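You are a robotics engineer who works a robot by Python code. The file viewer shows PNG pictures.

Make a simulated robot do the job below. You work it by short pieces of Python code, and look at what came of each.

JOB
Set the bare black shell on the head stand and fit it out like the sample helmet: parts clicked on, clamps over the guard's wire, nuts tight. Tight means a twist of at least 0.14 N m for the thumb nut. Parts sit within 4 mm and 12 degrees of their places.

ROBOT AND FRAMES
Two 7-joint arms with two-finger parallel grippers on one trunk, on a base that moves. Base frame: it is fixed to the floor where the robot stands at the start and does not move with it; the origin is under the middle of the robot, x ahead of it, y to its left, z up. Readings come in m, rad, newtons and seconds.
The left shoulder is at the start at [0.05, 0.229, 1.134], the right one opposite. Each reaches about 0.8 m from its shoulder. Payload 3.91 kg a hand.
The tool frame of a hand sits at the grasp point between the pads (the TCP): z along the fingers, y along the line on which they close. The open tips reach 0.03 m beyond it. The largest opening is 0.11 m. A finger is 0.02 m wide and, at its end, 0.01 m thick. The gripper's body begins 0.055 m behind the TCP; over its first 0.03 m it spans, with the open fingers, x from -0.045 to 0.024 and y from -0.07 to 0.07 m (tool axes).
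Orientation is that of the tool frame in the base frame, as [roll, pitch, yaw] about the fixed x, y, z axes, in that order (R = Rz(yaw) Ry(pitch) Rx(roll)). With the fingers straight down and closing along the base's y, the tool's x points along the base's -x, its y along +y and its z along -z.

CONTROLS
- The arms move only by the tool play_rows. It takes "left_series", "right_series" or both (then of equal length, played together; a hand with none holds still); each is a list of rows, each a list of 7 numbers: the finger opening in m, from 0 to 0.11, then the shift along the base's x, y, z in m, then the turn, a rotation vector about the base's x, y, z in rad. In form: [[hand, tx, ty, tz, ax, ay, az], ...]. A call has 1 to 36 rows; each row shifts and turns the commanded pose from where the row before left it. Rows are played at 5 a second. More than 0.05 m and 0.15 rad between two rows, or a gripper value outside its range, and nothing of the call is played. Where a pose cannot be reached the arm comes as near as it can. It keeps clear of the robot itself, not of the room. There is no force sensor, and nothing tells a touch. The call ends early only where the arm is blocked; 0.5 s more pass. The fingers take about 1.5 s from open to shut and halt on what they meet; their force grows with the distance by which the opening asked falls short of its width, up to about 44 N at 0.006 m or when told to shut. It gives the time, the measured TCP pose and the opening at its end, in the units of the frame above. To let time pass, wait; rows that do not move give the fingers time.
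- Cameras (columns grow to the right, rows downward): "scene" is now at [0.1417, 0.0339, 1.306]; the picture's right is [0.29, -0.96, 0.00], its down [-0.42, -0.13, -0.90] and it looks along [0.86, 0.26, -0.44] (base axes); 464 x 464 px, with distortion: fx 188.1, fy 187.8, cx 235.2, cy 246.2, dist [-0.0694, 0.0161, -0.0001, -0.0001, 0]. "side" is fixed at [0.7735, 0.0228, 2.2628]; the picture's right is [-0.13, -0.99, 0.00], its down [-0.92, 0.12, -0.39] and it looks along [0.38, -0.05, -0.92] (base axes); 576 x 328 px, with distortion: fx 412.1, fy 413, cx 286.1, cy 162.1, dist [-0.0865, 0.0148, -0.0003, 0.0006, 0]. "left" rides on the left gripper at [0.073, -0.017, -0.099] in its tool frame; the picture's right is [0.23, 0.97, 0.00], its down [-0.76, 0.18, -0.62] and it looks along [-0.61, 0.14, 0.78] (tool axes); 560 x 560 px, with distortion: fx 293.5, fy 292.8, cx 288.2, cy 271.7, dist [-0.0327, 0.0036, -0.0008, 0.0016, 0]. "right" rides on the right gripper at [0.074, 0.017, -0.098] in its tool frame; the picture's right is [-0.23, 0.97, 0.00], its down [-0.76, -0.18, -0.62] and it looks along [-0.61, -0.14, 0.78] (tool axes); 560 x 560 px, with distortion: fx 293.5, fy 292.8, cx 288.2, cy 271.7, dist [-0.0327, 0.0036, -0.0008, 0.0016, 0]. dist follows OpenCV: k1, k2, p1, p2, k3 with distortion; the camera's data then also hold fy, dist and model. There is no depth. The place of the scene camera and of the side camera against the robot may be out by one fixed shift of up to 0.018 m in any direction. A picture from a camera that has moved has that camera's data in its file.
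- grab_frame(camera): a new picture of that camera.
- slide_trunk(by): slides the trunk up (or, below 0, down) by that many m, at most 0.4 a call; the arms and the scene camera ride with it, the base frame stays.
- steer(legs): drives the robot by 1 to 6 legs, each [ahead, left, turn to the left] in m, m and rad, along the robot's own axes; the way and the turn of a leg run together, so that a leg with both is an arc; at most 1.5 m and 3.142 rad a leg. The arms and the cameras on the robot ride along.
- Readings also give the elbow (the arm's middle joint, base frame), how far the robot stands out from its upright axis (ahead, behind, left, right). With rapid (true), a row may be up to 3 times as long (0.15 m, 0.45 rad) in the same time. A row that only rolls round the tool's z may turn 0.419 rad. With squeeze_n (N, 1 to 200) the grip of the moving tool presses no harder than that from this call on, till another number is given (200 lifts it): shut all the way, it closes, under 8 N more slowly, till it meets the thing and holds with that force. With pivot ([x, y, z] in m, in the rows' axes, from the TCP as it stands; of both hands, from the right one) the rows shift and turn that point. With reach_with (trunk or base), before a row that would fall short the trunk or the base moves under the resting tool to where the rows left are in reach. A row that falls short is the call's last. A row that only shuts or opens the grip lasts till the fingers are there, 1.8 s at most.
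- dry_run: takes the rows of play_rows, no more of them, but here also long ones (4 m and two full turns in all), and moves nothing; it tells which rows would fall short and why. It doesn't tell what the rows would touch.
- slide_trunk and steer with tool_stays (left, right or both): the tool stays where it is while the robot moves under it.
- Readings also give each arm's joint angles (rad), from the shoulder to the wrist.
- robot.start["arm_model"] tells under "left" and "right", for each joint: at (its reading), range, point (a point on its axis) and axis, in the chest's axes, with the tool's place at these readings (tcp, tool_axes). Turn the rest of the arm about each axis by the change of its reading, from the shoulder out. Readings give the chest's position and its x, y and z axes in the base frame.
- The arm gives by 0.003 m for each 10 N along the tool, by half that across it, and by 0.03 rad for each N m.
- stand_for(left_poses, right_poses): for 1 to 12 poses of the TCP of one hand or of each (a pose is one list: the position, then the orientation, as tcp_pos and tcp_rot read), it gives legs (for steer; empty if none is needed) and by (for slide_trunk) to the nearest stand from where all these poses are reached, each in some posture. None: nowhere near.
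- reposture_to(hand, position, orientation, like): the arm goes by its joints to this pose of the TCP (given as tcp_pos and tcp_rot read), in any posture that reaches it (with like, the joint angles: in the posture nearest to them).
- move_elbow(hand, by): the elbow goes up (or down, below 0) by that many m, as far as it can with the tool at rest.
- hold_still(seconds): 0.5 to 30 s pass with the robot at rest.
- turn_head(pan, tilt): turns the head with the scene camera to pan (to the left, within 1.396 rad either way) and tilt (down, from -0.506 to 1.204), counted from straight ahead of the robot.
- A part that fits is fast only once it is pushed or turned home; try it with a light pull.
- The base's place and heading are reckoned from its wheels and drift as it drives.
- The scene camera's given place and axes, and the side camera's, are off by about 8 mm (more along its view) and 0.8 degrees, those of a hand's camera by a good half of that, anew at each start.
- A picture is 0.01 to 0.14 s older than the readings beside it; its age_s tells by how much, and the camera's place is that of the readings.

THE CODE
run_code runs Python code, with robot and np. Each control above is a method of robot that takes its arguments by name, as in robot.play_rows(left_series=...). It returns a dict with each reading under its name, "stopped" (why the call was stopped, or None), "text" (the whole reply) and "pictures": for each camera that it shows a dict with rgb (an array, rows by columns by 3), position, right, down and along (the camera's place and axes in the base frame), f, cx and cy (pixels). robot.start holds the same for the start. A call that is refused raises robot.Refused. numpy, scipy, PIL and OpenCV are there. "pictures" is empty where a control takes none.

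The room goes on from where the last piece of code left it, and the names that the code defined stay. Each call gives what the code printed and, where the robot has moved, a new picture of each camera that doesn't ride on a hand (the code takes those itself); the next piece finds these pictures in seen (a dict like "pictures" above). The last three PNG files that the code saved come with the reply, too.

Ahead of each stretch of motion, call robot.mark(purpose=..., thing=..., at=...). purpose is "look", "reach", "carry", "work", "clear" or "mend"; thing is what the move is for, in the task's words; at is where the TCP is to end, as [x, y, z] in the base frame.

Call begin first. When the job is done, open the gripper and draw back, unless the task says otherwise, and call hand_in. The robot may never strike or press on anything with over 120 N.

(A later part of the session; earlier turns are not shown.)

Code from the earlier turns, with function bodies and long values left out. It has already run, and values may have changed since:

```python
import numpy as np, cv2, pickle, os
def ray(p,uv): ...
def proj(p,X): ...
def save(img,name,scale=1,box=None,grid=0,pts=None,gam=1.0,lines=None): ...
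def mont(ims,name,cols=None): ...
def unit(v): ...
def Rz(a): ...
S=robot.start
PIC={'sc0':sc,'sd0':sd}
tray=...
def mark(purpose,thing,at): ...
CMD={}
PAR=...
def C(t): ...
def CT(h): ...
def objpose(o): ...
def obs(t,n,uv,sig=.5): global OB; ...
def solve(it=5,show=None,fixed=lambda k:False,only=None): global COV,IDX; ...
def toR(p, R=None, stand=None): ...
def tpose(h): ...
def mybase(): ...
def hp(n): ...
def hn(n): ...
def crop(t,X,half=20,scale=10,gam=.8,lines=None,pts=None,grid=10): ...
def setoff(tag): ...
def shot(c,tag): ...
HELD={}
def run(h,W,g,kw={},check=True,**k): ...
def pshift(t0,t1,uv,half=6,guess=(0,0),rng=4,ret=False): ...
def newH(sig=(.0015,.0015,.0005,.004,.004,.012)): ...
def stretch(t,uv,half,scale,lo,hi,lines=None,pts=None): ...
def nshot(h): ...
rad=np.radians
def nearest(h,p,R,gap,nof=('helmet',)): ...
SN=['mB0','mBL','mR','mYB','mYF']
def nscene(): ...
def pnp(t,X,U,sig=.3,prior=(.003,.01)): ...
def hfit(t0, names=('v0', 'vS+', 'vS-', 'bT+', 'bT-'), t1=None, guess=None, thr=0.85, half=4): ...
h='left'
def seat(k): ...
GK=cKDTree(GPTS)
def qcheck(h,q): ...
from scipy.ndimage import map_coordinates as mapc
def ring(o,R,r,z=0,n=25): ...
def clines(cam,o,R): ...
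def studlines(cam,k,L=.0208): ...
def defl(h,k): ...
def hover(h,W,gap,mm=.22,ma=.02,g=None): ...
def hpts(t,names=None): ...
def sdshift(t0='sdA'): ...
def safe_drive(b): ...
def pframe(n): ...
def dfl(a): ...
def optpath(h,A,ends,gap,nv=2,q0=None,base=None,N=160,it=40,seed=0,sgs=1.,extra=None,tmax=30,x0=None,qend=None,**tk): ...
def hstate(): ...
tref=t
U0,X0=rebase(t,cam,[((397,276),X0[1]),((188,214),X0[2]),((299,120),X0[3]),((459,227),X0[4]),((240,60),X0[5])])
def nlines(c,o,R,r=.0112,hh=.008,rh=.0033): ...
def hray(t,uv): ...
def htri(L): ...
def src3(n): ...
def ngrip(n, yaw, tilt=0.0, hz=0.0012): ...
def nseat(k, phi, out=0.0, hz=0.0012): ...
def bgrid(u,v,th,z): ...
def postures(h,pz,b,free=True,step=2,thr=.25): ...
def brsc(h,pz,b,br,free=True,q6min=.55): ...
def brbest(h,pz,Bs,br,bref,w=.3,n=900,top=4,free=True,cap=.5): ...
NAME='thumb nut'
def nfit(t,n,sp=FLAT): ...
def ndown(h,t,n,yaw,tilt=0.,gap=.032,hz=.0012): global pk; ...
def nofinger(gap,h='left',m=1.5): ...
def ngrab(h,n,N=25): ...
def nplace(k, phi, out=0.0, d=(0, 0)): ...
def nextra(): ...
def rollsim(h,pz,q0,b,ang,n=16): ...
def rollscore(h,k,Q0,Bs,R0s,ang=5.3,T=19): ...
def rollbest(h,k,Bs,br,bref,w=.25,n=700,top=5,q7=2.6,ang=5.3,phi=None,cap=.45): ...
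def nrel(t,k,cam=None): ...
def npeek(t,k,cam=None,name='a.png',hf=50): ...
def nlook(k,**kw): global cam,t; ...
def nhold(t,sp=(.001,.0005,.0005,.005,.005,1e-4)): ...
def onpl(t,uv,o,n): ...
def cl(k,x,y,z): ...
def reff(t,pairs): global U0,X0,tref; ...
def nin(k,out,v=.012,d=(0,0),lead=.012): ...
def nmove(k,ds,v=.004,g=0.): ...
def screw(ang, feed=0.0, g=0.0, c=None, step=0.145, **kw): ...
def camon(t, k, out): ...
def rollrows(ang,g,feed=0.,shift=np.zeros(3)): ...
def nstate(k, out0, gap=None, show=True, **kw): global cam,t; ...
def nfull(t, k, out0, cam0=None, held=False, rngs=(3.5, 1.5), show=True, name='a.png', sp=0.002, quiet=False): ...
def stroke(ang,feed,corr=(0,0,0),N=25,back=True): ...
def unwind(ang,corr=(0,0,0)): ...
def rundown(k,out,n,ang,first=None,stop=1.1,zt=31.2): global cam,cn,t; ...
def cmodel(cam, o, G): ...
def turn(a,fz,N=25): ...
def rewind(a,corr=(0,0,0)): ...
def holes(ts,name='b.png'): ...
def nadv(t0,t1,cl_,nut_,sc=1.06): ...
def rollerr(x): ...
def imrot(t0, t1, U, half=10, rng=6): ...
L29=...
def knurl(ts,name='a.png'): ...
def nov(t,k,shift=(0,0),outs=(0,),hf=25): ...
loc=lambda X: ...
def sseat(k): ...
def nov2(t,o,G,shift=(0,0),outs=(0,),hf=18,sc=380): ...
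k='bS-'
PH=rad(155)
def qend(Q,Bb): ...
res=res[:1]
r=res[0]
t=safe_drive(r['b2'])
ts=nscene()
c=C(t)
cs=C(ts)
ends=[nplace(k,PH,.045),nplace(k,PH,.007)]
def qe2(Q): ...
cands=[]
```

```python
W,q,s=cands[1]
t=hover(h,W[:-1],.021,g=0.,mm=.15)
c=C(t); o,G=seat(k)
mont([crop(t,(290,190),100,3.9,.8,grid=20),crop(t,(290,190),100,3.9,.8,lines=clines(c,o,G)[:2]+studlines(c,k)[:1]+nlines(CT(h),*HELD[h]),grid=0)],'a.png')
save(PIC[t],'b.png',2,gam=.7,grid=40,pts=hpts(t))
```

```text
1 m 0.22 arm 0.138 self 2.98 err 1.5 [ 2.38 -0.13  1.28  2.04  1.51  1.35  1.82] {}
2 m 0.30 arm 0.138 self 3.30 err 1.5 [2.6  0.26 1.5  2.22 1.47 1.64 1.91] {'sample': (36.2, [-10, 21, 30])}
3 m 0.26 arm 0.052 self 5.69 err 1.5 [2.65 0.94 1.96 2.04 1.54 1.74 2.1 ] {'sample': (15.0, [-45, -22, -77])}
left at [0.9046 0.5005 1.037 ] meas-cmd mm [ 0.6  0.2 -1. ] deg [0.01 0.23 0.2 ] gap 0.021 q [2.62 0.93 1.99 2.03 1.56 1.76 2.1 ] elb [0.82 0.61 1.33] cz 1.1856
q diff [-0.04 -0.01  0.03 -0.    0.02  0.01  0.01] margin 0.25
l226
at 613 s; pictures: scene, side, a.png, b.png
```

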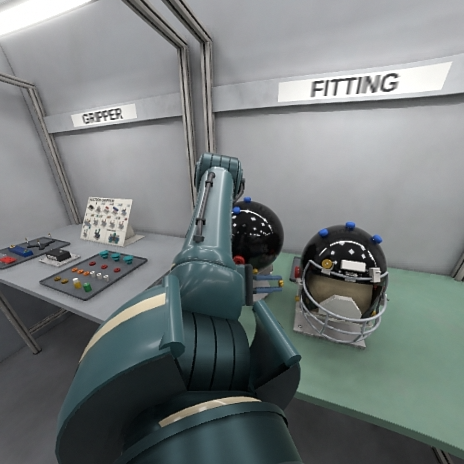

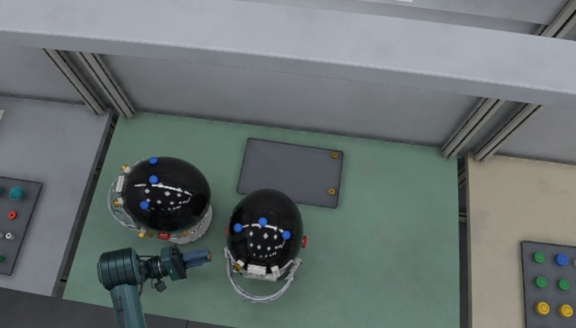

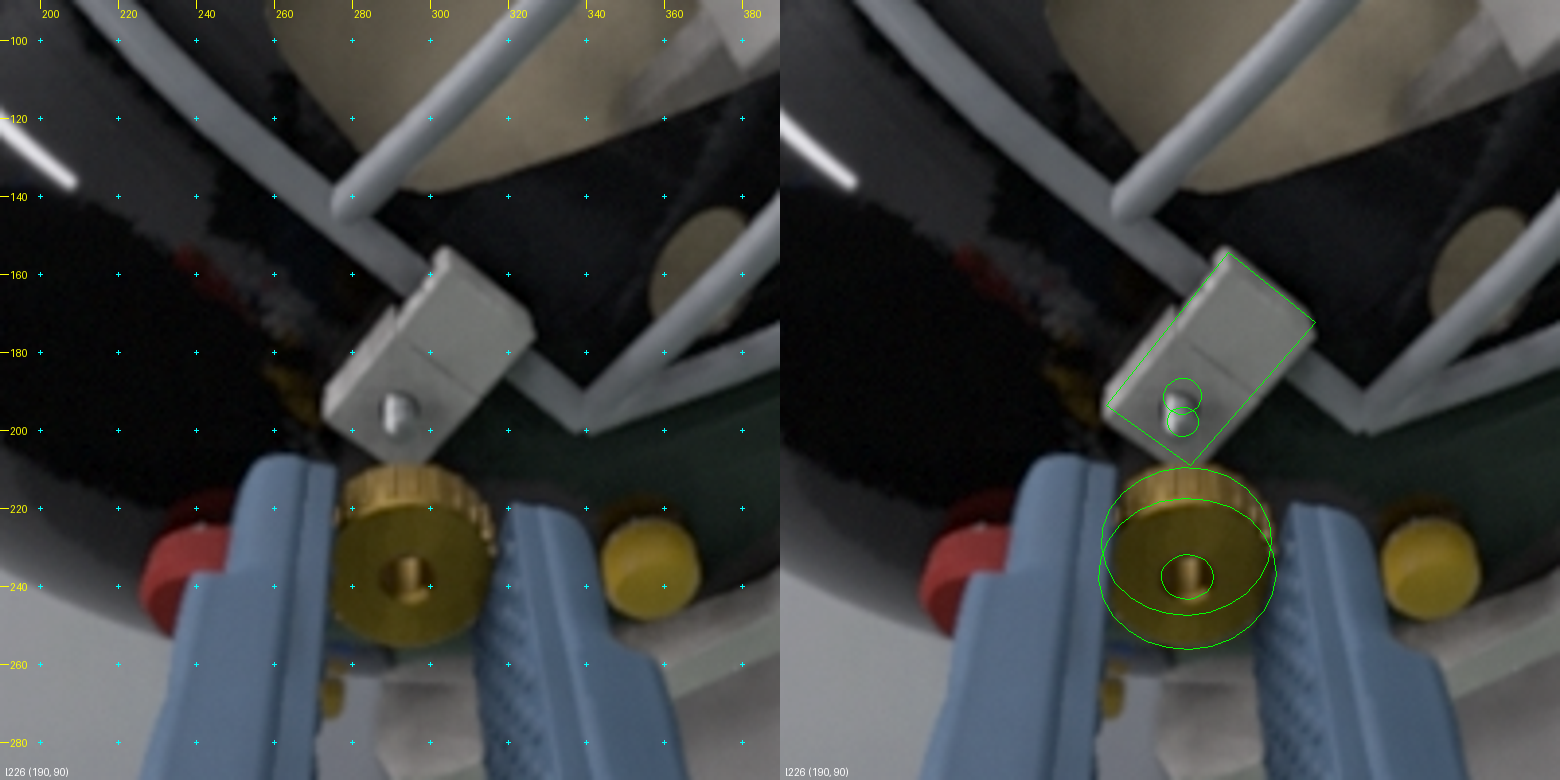

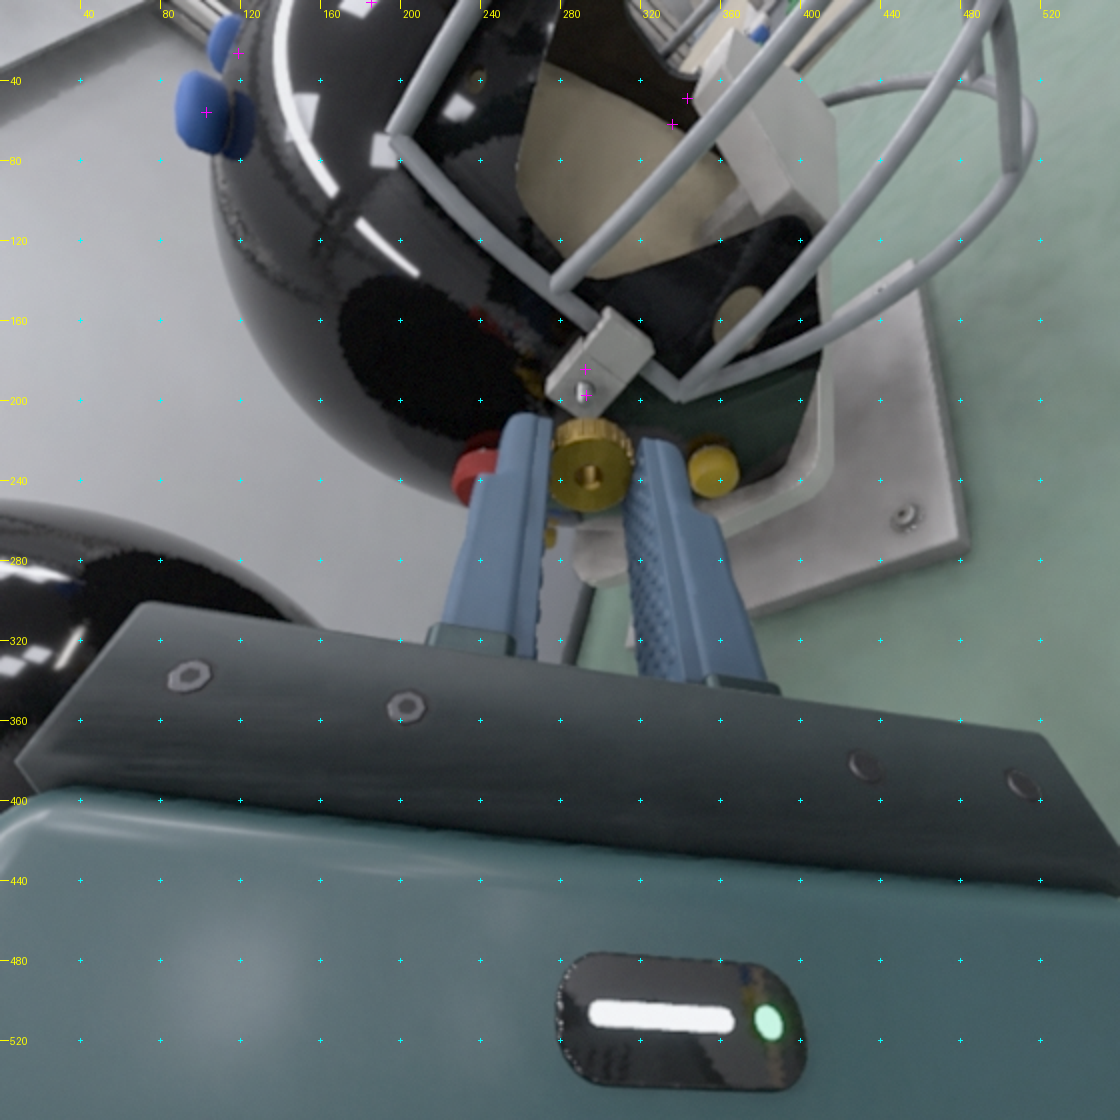

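```python
mont([stretch(t,(292,195),16,24,20,170),stretch(t,(292,195),16,24,20,170,lines=clines(c,o,G)[:2]+studlines(c,k)[:1],pts=[proj(c,hp('bSt-'))])],'a.png')
mont([crop(t,(298,180),40,9.6,.6,grid=10),crop('l220',proj(C('l220'),cl(k,0,0,11)),20,19,.7,grid=0,lines=clines(C('l220'),o,G)[:1])],'b.png')
```

```text
at 613 s; pictures: a.png, b.png
```

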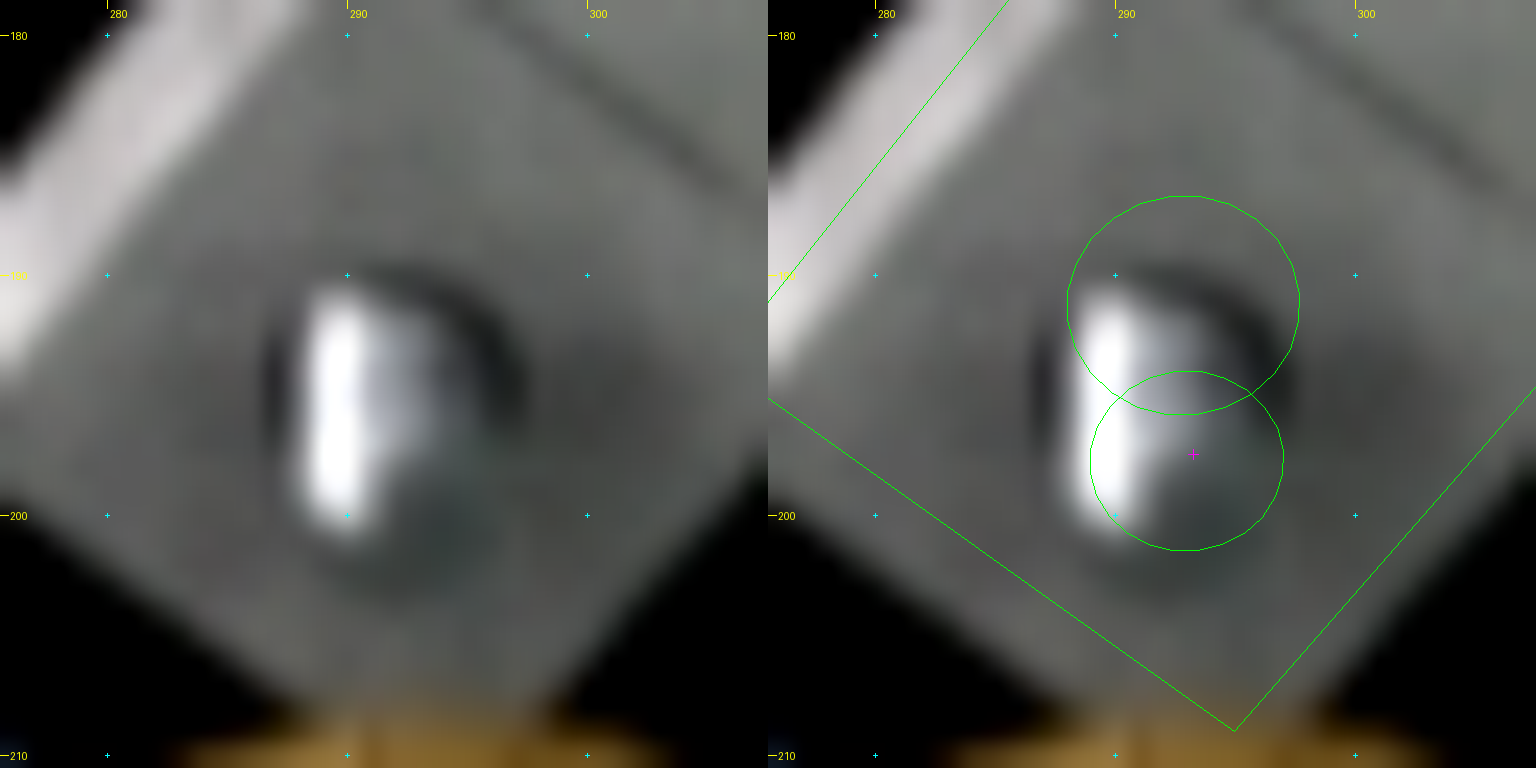

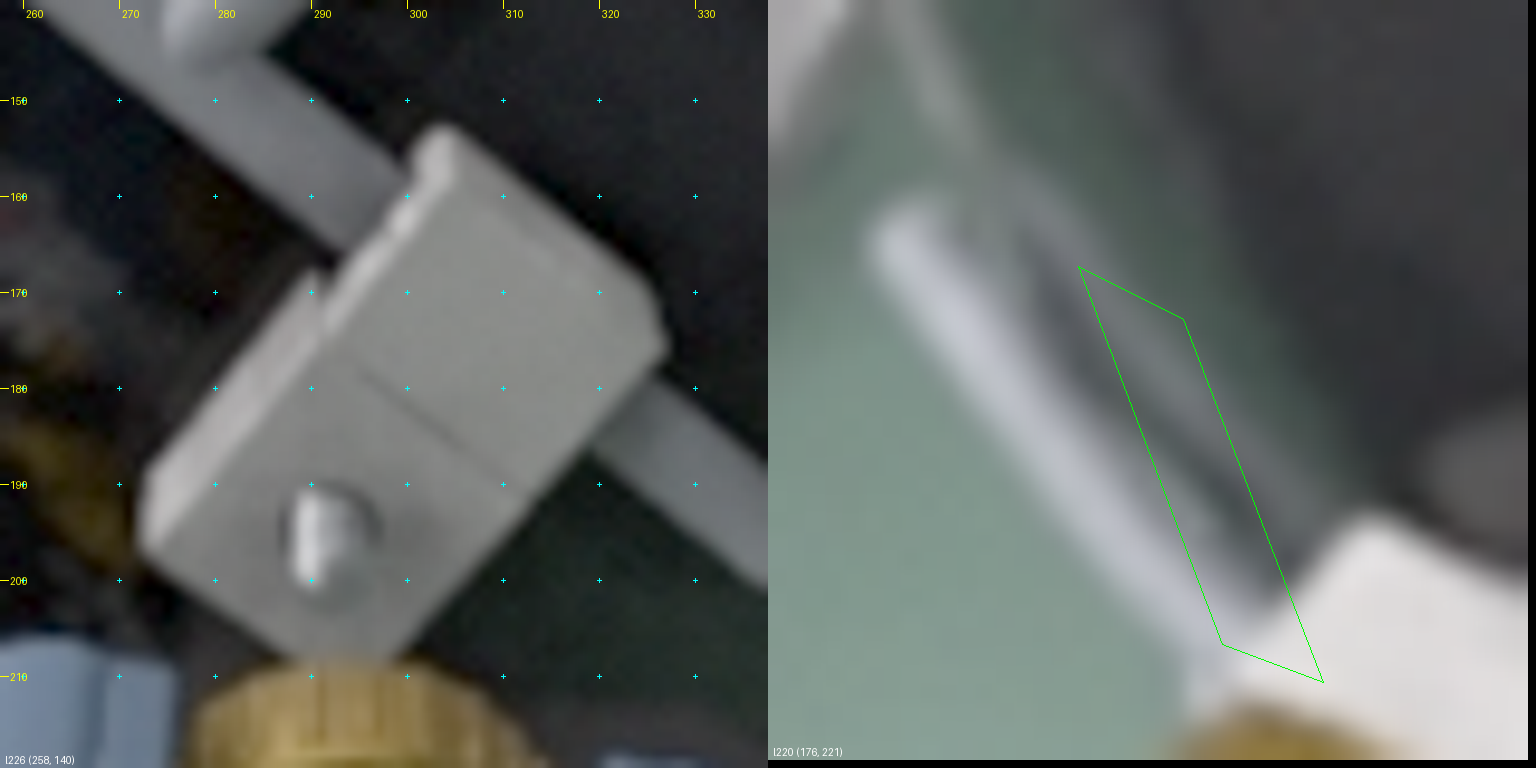

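```python
print(proj(c,PAR['p','screwFL']),proj(c,PAR['p','baseFL']))
def capl(c,n,r,hh): R=pframe(n); return [proj(c,ring(hp(n),R,r,0)),proj(c,ring(hp(n),R,r*.95,hh))]
print([(n_,tray[n_]) for n_ in('Y1','B1','R1')])
mont([crop(t,proj(c,PAR['p','screwFL']),16,16,.8,pts=[proj(c,PAR['p','screwFL'])],grid=5),crop(t,proj(c,hp('snF-')),24,10.6,.8,lines=capl(c,'snF-',.009,.011),grid=10),crop(t,proj(c,hp('vS-')),32,8,.8,lines=capl(c,'vS-',.0115,.011),grid=10)],'a.png')
```

```text
[451.9349 256.2196] [481.1476 270.2861]
[('Y1', ((308.7, 149), 'yellow', 0.009)), ('B1', ((258.2, 144.5), 'blue', 0.0115)), ('R1', ((277, 187.8), 'red', 0.02))]
at 613 s; pictures: a.png
```

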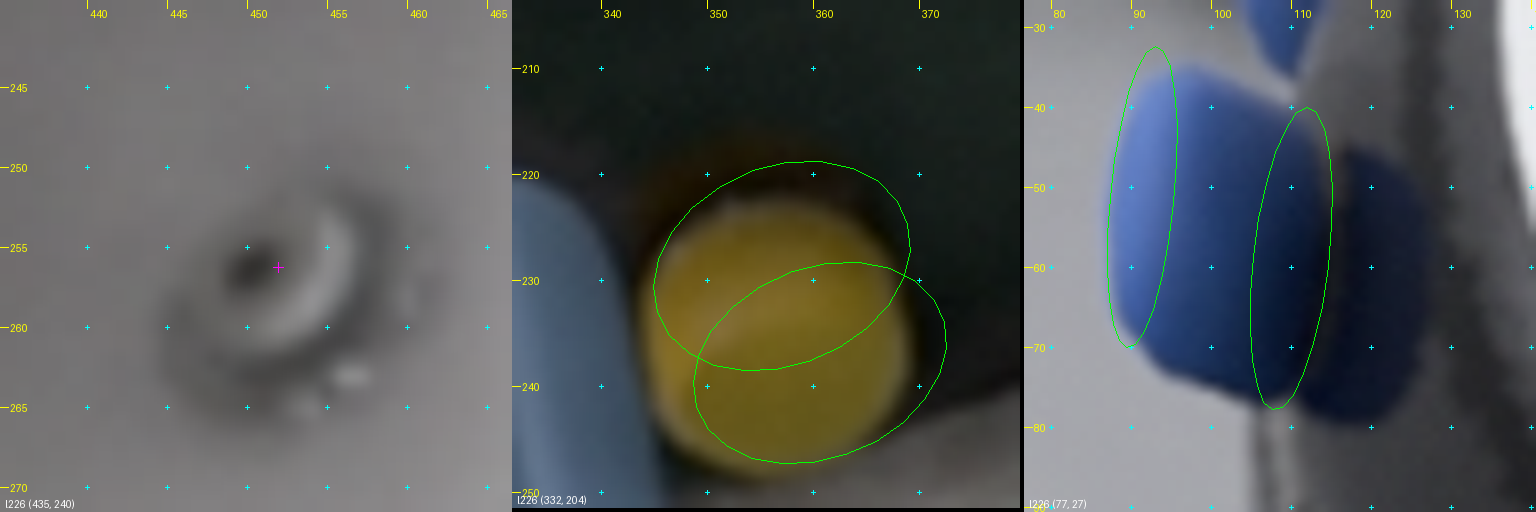

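```python
Xs=[hp('bSt-'),cl(k,0,0,11.3),hp('snF-')+hn('snF-')*.0055,hp('vS-')+hn('vS-')*.0055]
Us=[np.array([292.0,200.3]),np.array([292.1,194.5]),proj(c,Xs[2])+[-2.3,2.4],proj(c,Xs[3])+[0,.7]]
for pr in[(.003,.004),(.003,.01)]:
    x,cam,rr,cov=pnp(t,np.array(Xs),np.array(Us),np.array(.4),pr); print((x[:3]*1e3).round(1),np.degrees(x[3:]).round(2),np.round(rr,1).tolist()); nrel(t,k,cam)
nrel(t,k); nfull(t,k,45,held=2,sp=.003)
shot('side','sd_t'); print(hfit('sd15',names=('v0','vS+','vS-')))
```

```text
[-1.5 -0.6  1.9] [-0.04  0.63  0.05] [[0.1, 0.0], [-0.4, -0.4], [0.2, 0.1], [-0.0, 0.2]]
l226 nut over clamp mm [ 1.33  0.11 45.26] in tool xy [1.24 0.48] tilt [0.2 0.2]
[-1.6 -0.5  2.3] [0.01 0.71 0.05] [[0.2, 0.1], [-0.3, -0.4], [0.1, 0.1], [0.0, 0.1]]
l226 nut over clamp mm [ 1.4   0.26 45.44] in tool xy [1.37 0.38] tilt [0.2 0.3]
l226 nut over clamp mm [-0.69 -0.72 45.04] in tool xy [-0.93  0.35] tilt [0.2 0.1]
l226 n 32+12 cam shift [1.4 0.1 1.8] clamp turn -0.1 nut over clamp 43.21 +-1.06 axis point in tool [-0.82 -0.48 32.  ]
v0 [ 1.6 -2. ] 0.99 vS+ [ 1.1 -2.2] 0.94 vS- [ 3.4 -1.7] 0.95 -> [ 2.1 -2.2] yaw -1.0
[ 0.0021 -0.0022 -0.0177]
at 613 s; pictures: a.png
```

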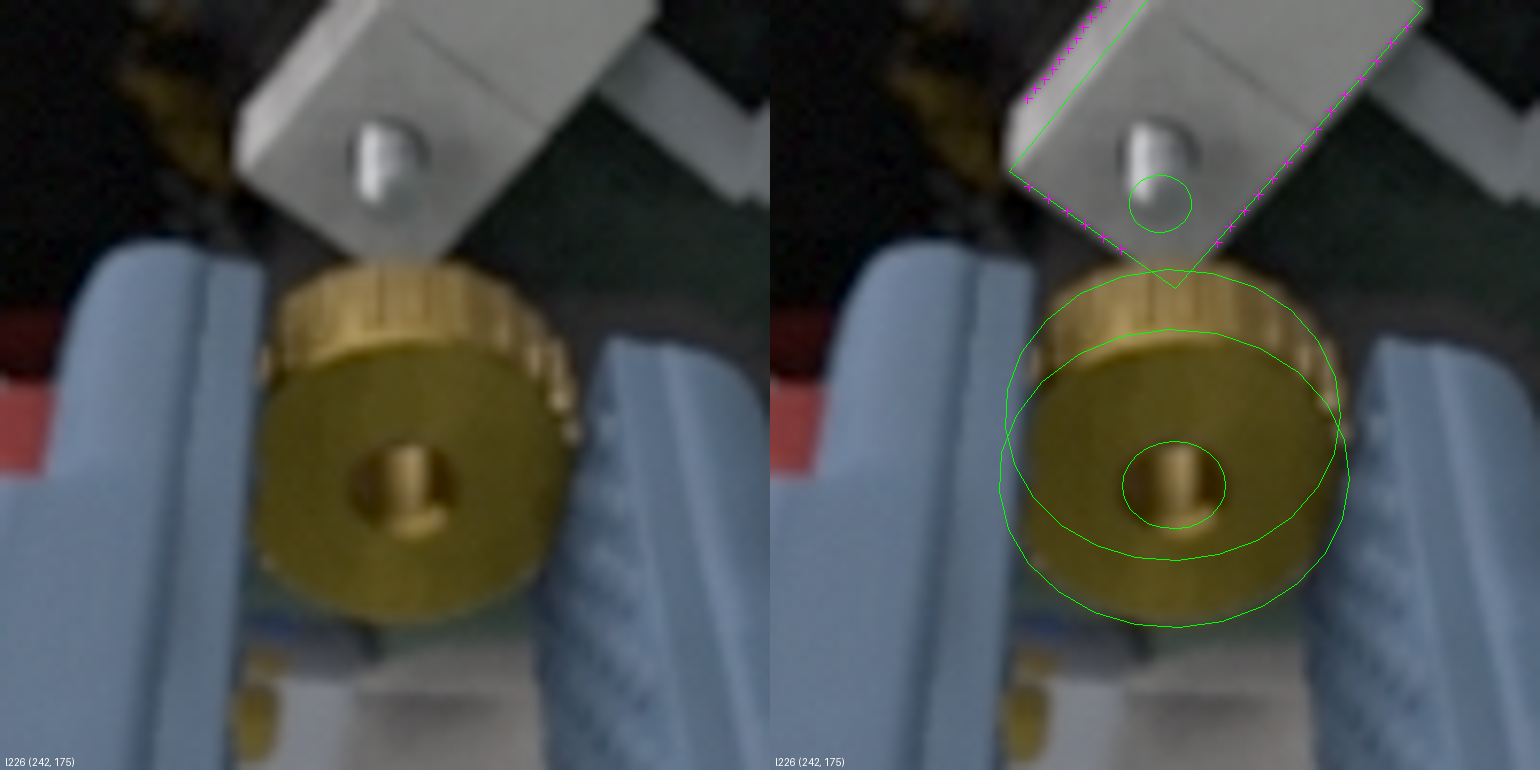

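```python
newH((.001,.001,.0005,.004,.004,.008))
obs(t,'H:bSt-',(292.0,200.2),.2); obs(t,'H:snFt-',proj(c,hp('snFt-'))+[-2.3,2.4],.5); obs(t,'H:vSt-',proj(c,hp('vSt-'))+[0,.7],.7); solve(4,show=(t,)); hstate(); nrel(t,k)
c=C(t); o,G=seat(k)
tH,RH=objpose('H'); GP=np.array(GK.data)@RH.T+tH
def gpt(t,uv):
    c=C(t); P=GP[((GP-c['position'])@c['along'])>.03]; e=np.linalg.norm(proj(c,P)-uv,axis=1); i=np.flatnonzero(e<max(4,e.min()+1)); return P[i[np.argmin(np.linalg.norm(P[i]-c['position'],axis=1))]]
prs=[((277,144),gpt(t,(277,144))),((339,196),gpt(t,(339,196))),((197,70),gpt(t,(197,70))),((303,155),cl(k,22.2,8.75,6)),((326,174),cl(k,22.2,-8.75,9)),((290,170),cl(k,7.5,8.75,5)),((100,54),hp('vS-')+hn('vS-')*.006)]
L29+='''
def gpt(t,uv):
    tH,RH=objpose('H'); GP=np.array(GK.data)@RH.T+tH; c=C(t); P=GP[((GP-c['position'])@c['along'])>.03]; e=np.linalg.norm(proj(c,P)-uv,axis=1); i=np.flatnonzero(e<max(4,e.min()+1)); return P[i[np.argmin(np.linalg.norm(P[i]-c['position'],axis=1))]]
def wtrack(t0,t1,U,X,half=8,rng=5,thr=.8,prior=(.0015,.004),cam0=None):
    # as track, with each patch first scaled and turned as the cameras' places ask
    p0=cam0 or C(t0); p1=C(t1); g=lambda t:cv2.GaussianBlur(cv2.cvtColor(PIC[t]['rgb'],cv2.COLOR_RGB2GRAY).astype(np.float32),(0,0),.6); A,Bq=g(t0),g(t1); V=[];Y=[]; k_=6
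    for u,x in zip(U,X):
        u1=proj(p1,x); nrm=unit(p0['position']-x); E=[]
        for e in((1,0),(0,1)):
            o_,d_=ray(p1,u1+e); E.append(proj(p0,o_+d_*((x-o_)@nrm)/(d_@nrm))-proj(p0,x))
        E=np.array(E).T; s=np.arange(-half*k_,half*k_+1)/k_; gx,gy=np.meshgrid(s,s); u0=proj(p0,x); a=mapc(A,[u0[1]+E[1,0]*gx+E[1,1]*gy,u0[0]+E[0,0]*gx+E[0,1]*gy],order=3).astype(np.float32)
        s=np.arange(-(half+rng)*k_,(half+rng)*k_+1)/k_; gx,gy=np.meshgrid(s,s); b=mapc(Bq,[u1[1]+gy,u1[0]+gx],order=3).astype(np.float32)
        m=cv2.matchTemplate(b,a,cv2.TM_CCOEFF_NORMED); _,mx,_,l=cv2.minMaxLoc(m); d=np.array(l)/k_-rng; print(d.round(1),'%.2f'%mx,end=' ')
        if mx>thr and np.abs(d).max()<rng-.5: V.append(u1+d); Y.append(x)
    x,cam,r,cov=pnp(t1,np.array(Y),np.array(V),.3,prior); print('\\ncam corr',(x[:3]*1e3).round(1),np.degrees(x[3:]).round(2),'res',np.abs(r).mean().round(2)); return cam
def nlook(k,**kw):
    global t,cam
    t=nshot(h); nrel(t,k); cam=wtrack(tref,t,U0,X0,**kw); d=nrel(t,k,cam); npeek(t,k,cam); return d
'''
exec(L29)
reff(t,prs); print([(np.linalg.norm(x-c['position'])*1e3).round() for x in X0])
shot('side','sdA'); setoff(t); nin(k,.0135); d=nlook(k)
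```

```text
l226 3 rms 0.21 worst H:vSt- [-0.1  0.3] | nuis [-0.  -0.2 -0.1] [-0.    0.02 -0.03]
H [0.9961 0.3249 1.0746] [ 0.05  0.02 -0.5 ] base [ 0.3384  0.435  -0.9228  1.1856]
l226 nut over clamp mm [ 1.33 -0.32 44.76] in tool xy [1.06 0.85] tilt [0.6 0.1]
[np.float64(190.0), np.float64(202.0), np.float64(200.0), np.float64(189.0), np.float64(191.0), np.float64(194.0), np.float64(268.0)]
offset cmd-true mm [-0.4 -0.2  0.6] deg [ 0.07 -0.3  -0.19]
left at [0.9176 0.4695 1.0382] meas-cmd mm [ 2.1 -1.7 -0.3] deg [0.04 0.25 0.09] gap 0.021 q [2.61 0.92 2.1  2.03 1.61 1.67 2.11] elb [0.82 0.61 1.33] cz 1.1856
l227 nut over clamp mm [-0.56  0.06 11.52] in tool xy [-0.48 -0.29] tilt [-0.1  0.1]
[-0.7 -1.3] 0.99 [-0.7 -1.5] 0.98 [ 0.3 -1.5] 0.96 [-0.8 -1.5] 0.99 [-1. -2.] 0.98 [-1.  -1.3] 0.98 [-2.3  0.3] 1.00 
cam corr [ 1.1  1.3 -0.1] [ 0.27 -0.01 -0.52] res 0.29
l227 nut over clamp mm [-0.94 -0.49 12.02] in tool xy [-1.06  0.06] tilt [-0.6  0.4]
at 614 s; pictures: scene, side, a.png
```

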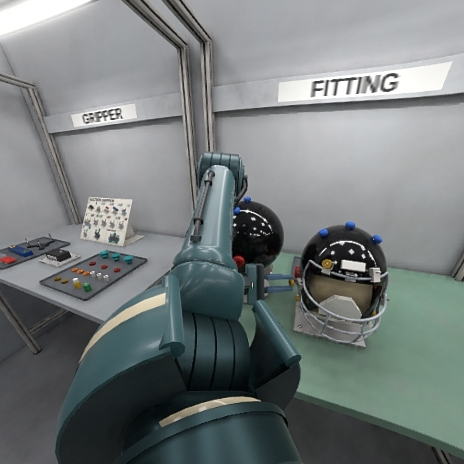

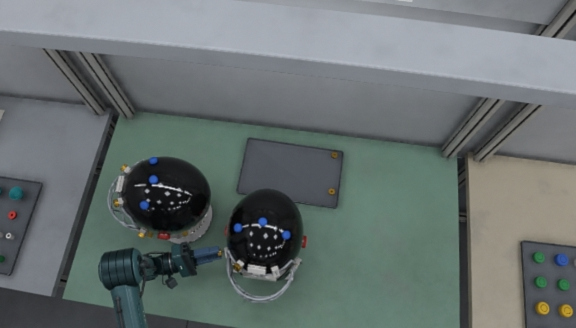

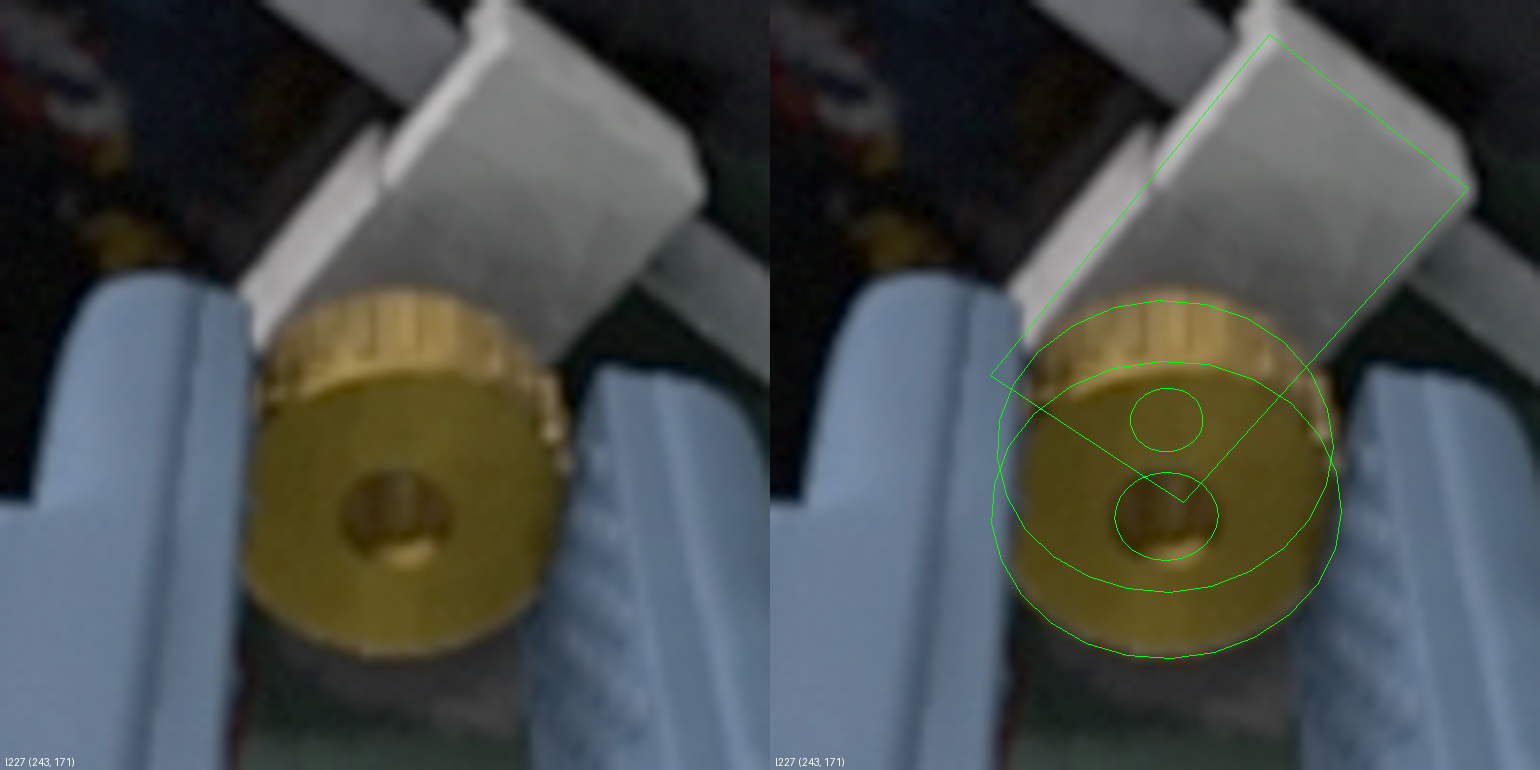

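```python
nmove(k,[(.85,.45,-1),(.85,.45,-5)],v=.0025); d=nlook(k); sdshift(); defl(h,k)
```

```text
left at [0.9174 0.4672 1.0379] meas-cmd mm [ 1.1  1.  -1.1] deg [0.17 0.35 0.19] gap 0.021 q [2.62 0.91 2.1  2.03 1.61 1.66 2.11] elb [0.82 0.61 1.33] cz 1.1856
l228 nut over clamp mm [ 0.11 -0.14  9.41] in tool xy [0.04 0.17] tilt [0.  0.2]
[0.5 0.2] 1.00 [ 0.5 -0.3] 0.96 [ 1.3 -0.3] 0.92 [0.5 0. ] 1.00 [ 0.3 -0.7] 0.97 [ 0.2 -0.2] 0.96 [-1.2  2.3] 1.00 
cam corr [1.4 1.2 0.6] [ 0.25 -0.09 -0.67] res 0.32
l228 nut over clamp mm [-0.23  0.16  9.46] in tool xy [-0.14 -0.24] tilt [-0.7  0.4]
shell in side view mm [[0.1, -0.0], [-0.0, -0.0], [-0.0, 0.0]]
measured - commanded in seat frame mm [-1.4 -1.1  0.6]
at 615 s; pictures: scene, side, a.png
```

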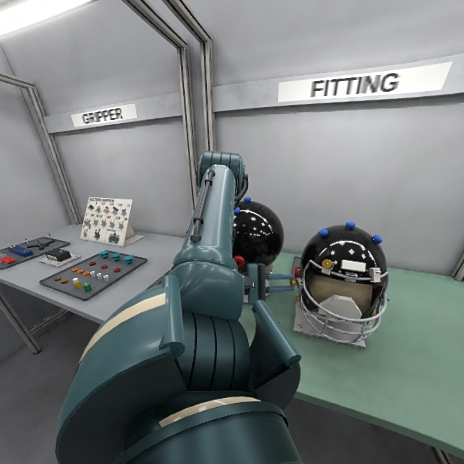

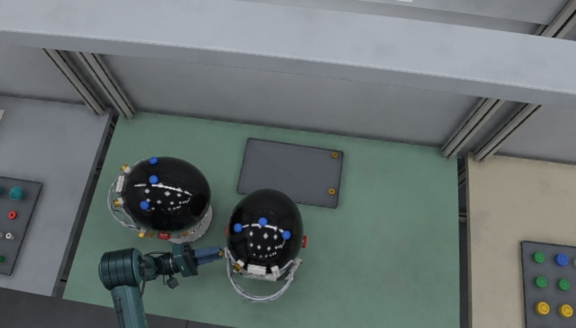

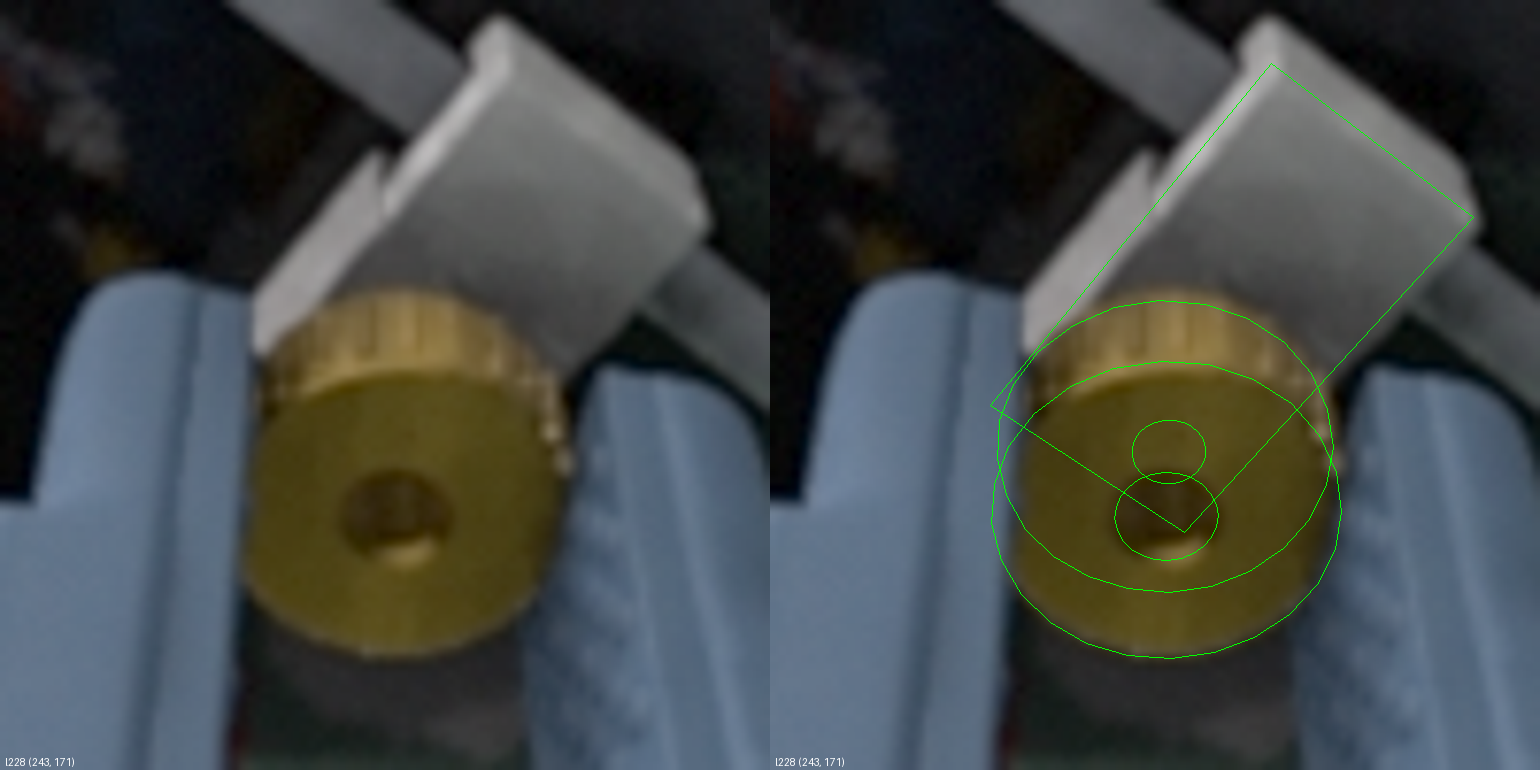

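```python
t_a=t; nmove(k,[(0,0,-3.5)],v=.0025); d=nlook(k); sdshift(); defl(h,k)
```

```text
left at [0.9181 0.4631 1.0381] meas-cmd mm [ 0.7  0.2 -0.9] deg [0.07 0.32 0.41] gap 0.021 q [2.61 0.91 2.12 2.03 1.62 1.65 2.1 ] elb [0.82 0.61 1.34] cz 1.1856
l229 nut over clamp mm [ 0.34 -0.31  4.65] in tool xy [0.18 0.43] tilt [0.2 0.1]
[ 0.5 -2.2] 1.00 [ 0.7 -2. ] 0.97 [ 1.7 -2. ] 0.88 [ 0.3 -2. ] 0.99 [ 0.2 -3.2] 0.96 [ 0.5 -2.5] 0.97 [-2.7  1.2] 1.00 
cam corr [2.8 2.3 0.3] [ 0.4  -0.09 -1.08] res 0.44
l229 nut over clamp mm [-0.78 -0.57  5.04] in tool xy [-0.95  0.19] tilt [-0.9  0.4]
shell in side view mm [[-0.1, 0.2], [-0.2, 0.2], [-0.2, 0.1]]
measured - commanded in seat frame mm [-0.7 -0.9 -0. ]
at 615 s; pictures: scene, side, a.png
```

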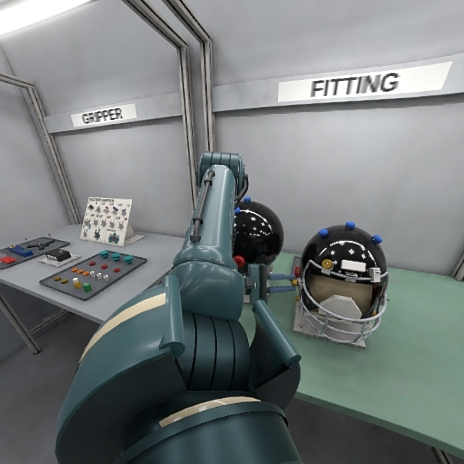

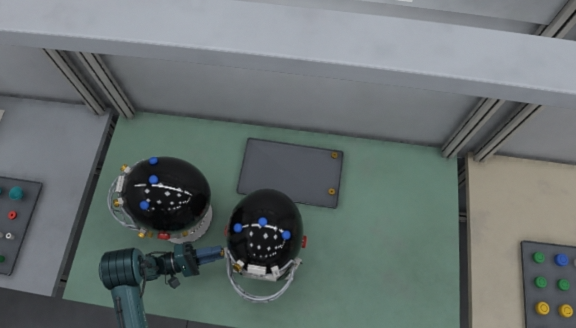

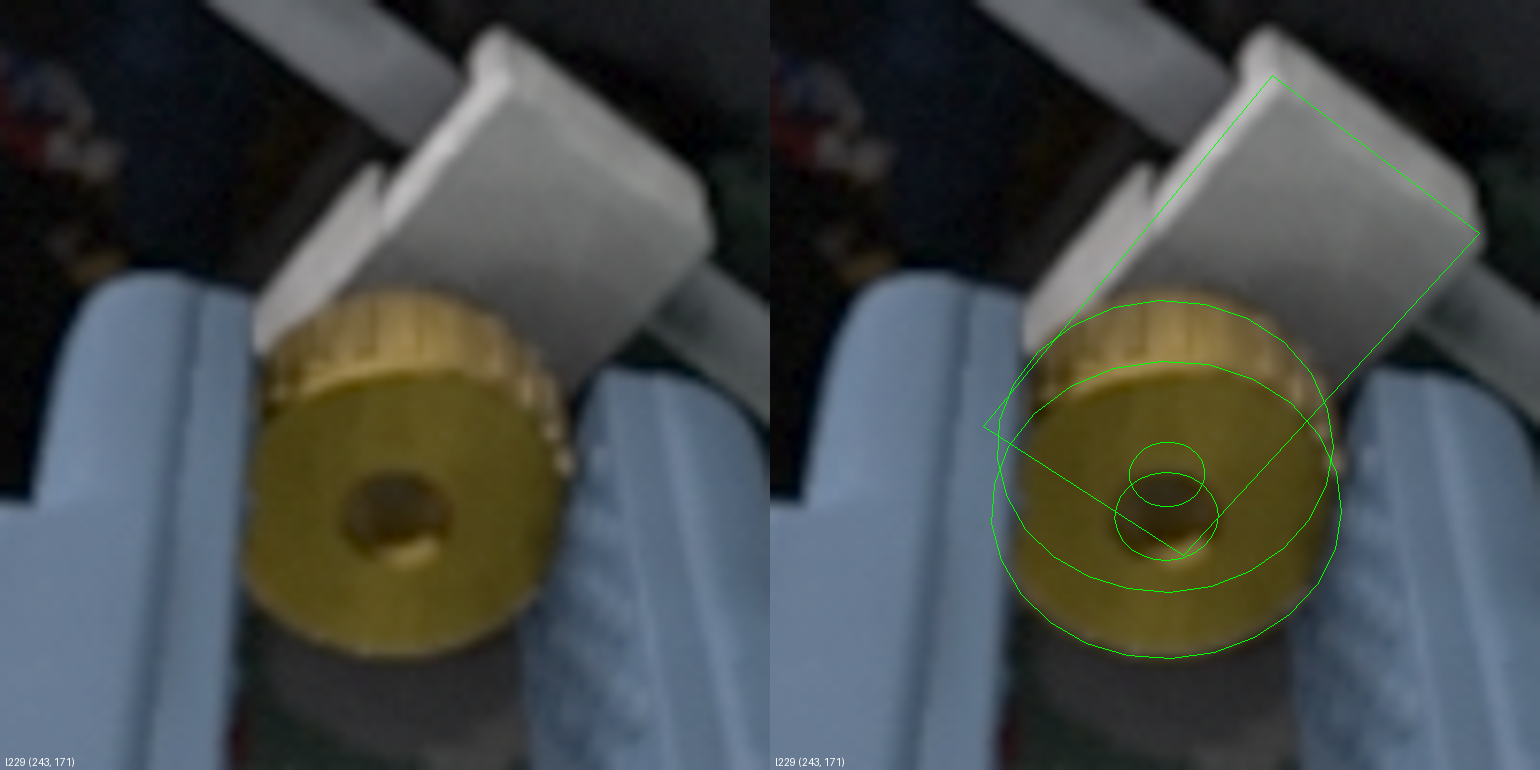

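```python
t_b=t; nmove(k,[(0,0,-2.)],v=.002); d=nlook(k); sdshift(); defl(h,k)
for a_,b_ in[('l227','l228'),('l228','l229'),('l229',t)]:
    print(a_,b_,'clamp',[pshift(a_,b_,u,7,(0,1),5).round(2).tolist() for u in[(308,178),(333,200),(292,196)]],'nut',pshift(a_,b_,(294,220),8).round(2))
mont([stretch(x,(294.5,238),12,16,0,70) for x in('l227','l228','l229',t)],'b.png')
```

```text
left at [0.9181 0.4628 1.0381] meas-cmd mm [ 0.   1.8 -0.9] deg [0.02 0.3  0.32] gap 0.021 q [2.61 0.91 2.12 2.03 1.62 1.64 2.1 ] elb [0.82 0.61 1.33] cz 1.1847
l230 nut over clamp mm [ 0.47 -0.3   4.38] in tool xy [0.3  0.47] tilt [0.1 0. ]
[ 0.7 -2.5] 1.00 [ 0.7 -2.5] 0.96 [ 1.8 -2.5] 0.89 [ 0.5 -2.5] 0.99 [ 0.3 -3.7] 0.95 [ 0.7 -3. ] 0.97 [-2.3  3. ] 1.00 
cam corr [3.5 3.4 0.2] [ 0.36 -0.1  -1.47] res 0.53
l230 nut over clamp mm [-0.82 -0.53  5.07] in tool xy [-0.97  0.14] tilt [-1.4  0.3]
shell in side view mm [[-0.1, -0.0], [-0.1, -0.1], [-0.3, -0.2]]
measured - commanded in seat frame mm [-0.6 -0.9  1.7]
l227 l228 clamp [[0.41, 3.69], [0.68, 3.82], [0.56, 3.07]] nut [-0.02  0.16]
l228 l229 clamp [[-0.07, 1.51], [0.53, 1.7], [-0.34, 1.98]] nut [-0.17  0.15]
l229 l230 clamp [[0.02, -0.03], [0.01, -0.14], [-0.01, -0.0]] nut [-0.1  -0.02]
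at 616 s; pictures: scene, side, a.png, b.png
```

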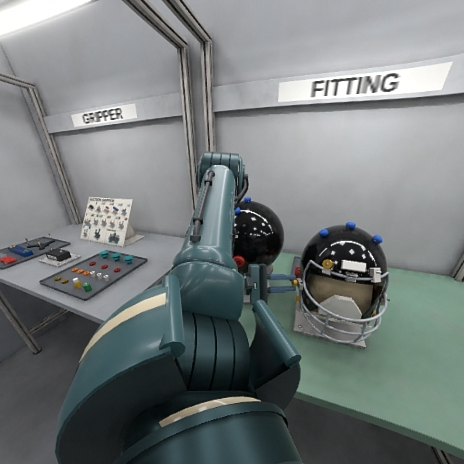

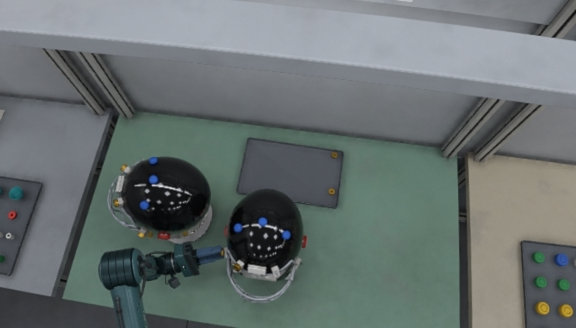

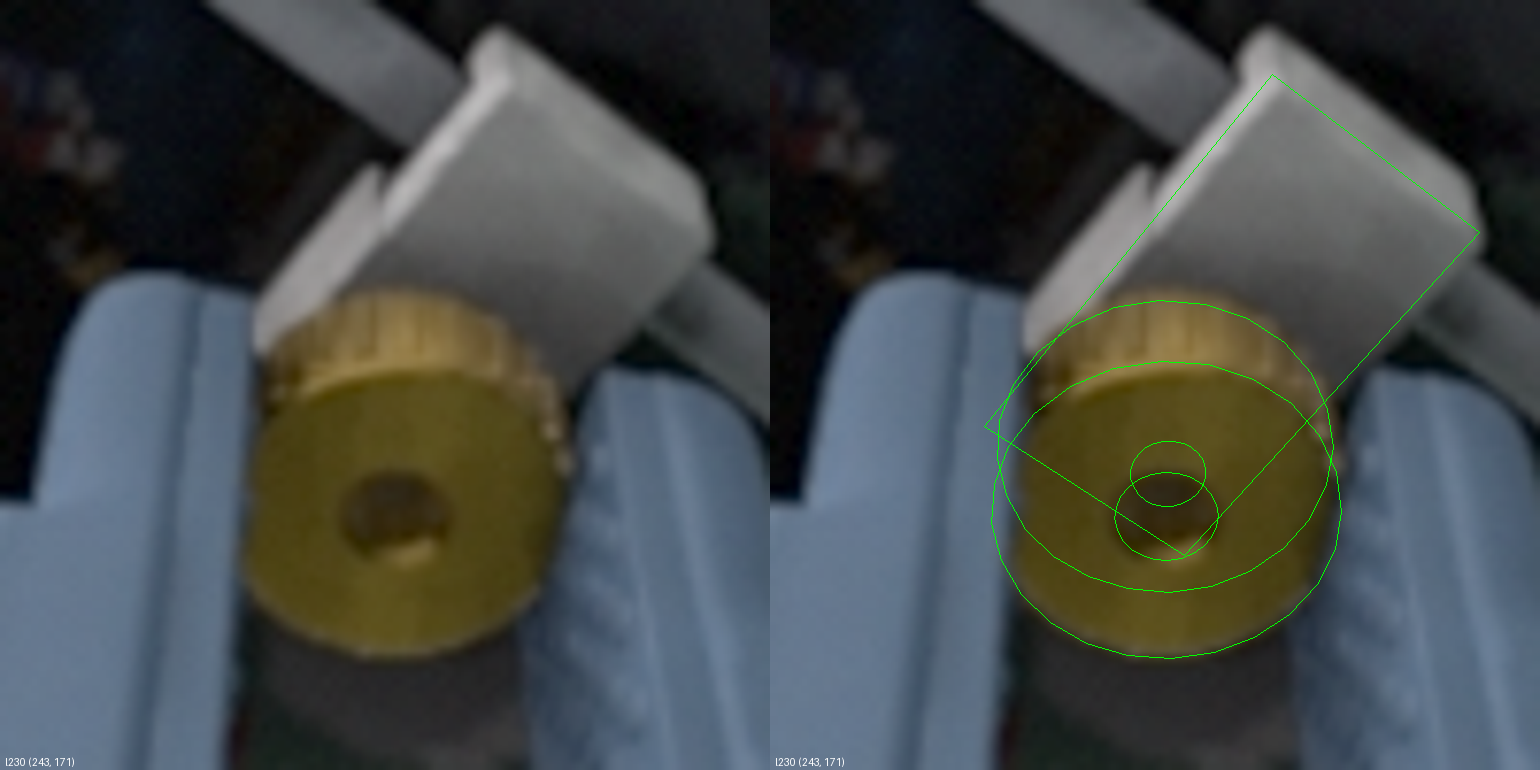

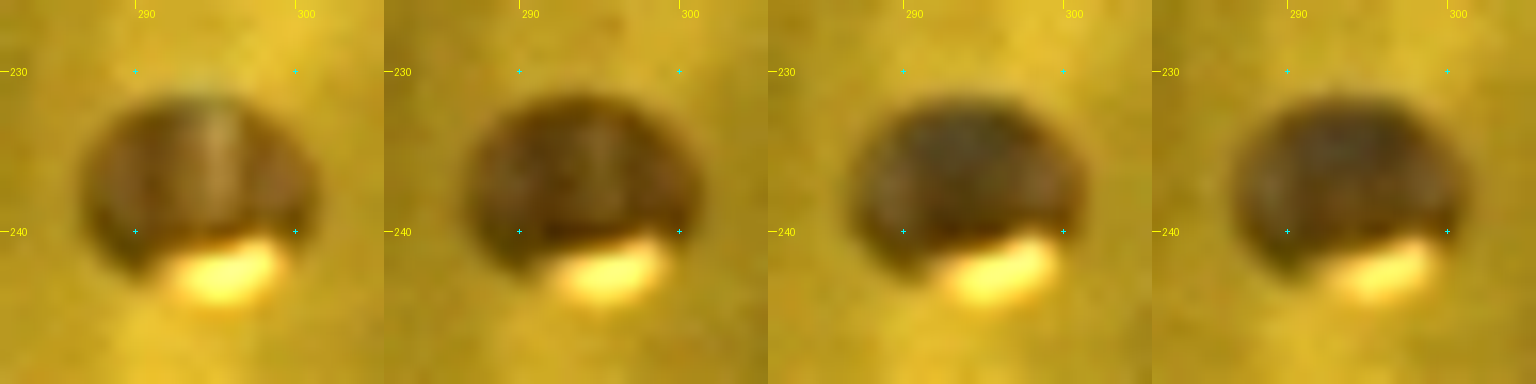

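```python
p,R=tpose(h); print([(a,nearest(h,p+G[:,2]*.003,R@Rz(rad(a-155)),.03).get('sample',(99,))[0]) for a in range(105,335,15)])
mark('work',NAME,CMD[h][0]); screw(2.78,.0002,c=HELD[h][0]); te=nshot(h); sdshift(); defl(h,k); print(S["left joints allow a turn about the tool's z of"])
mont([save(PIC[te],None,1.4,gam=.7),crop(te,(294.5,228),45,8.7,.6,grid=0)],'a.png'); save(PIC['_s'],'b.png',6,box=(110,200,310,328),gam=.7)
```

```text
[(105, 12.8), (120, 12.4), (135, 12.1), (150, 20.9), (165, 23.7), (180, 24.9), (195, 26.5), (210, 25.3), (225, 17.4), (240, 12.2), (255, 13.2), (270, 11.6), (285, 12.8), (300, 12.4), (315, 12.1), (330, 0.4)]
left at [0.9186 0.4635 1.0372] meas-cmd mm [-0.1  2.5 -1.4] deg [ 0.11  0.3  -0.46] gap 0.021 q [ 2.56  0.89  2.14  2.02  1.64  1.69 -0.66] elb [0.82 0.6  1.33] cz 1.1847
shell in side view mm [[0.5, -0.5], [0.3, -0.6], [-0.1, -0.6]]
measured - commanded in seat frame mm [-0.7 -1.4  2.5]
[2.269, -3.665]
at 620 s; pictures: scene, side, a.png, b.png
```

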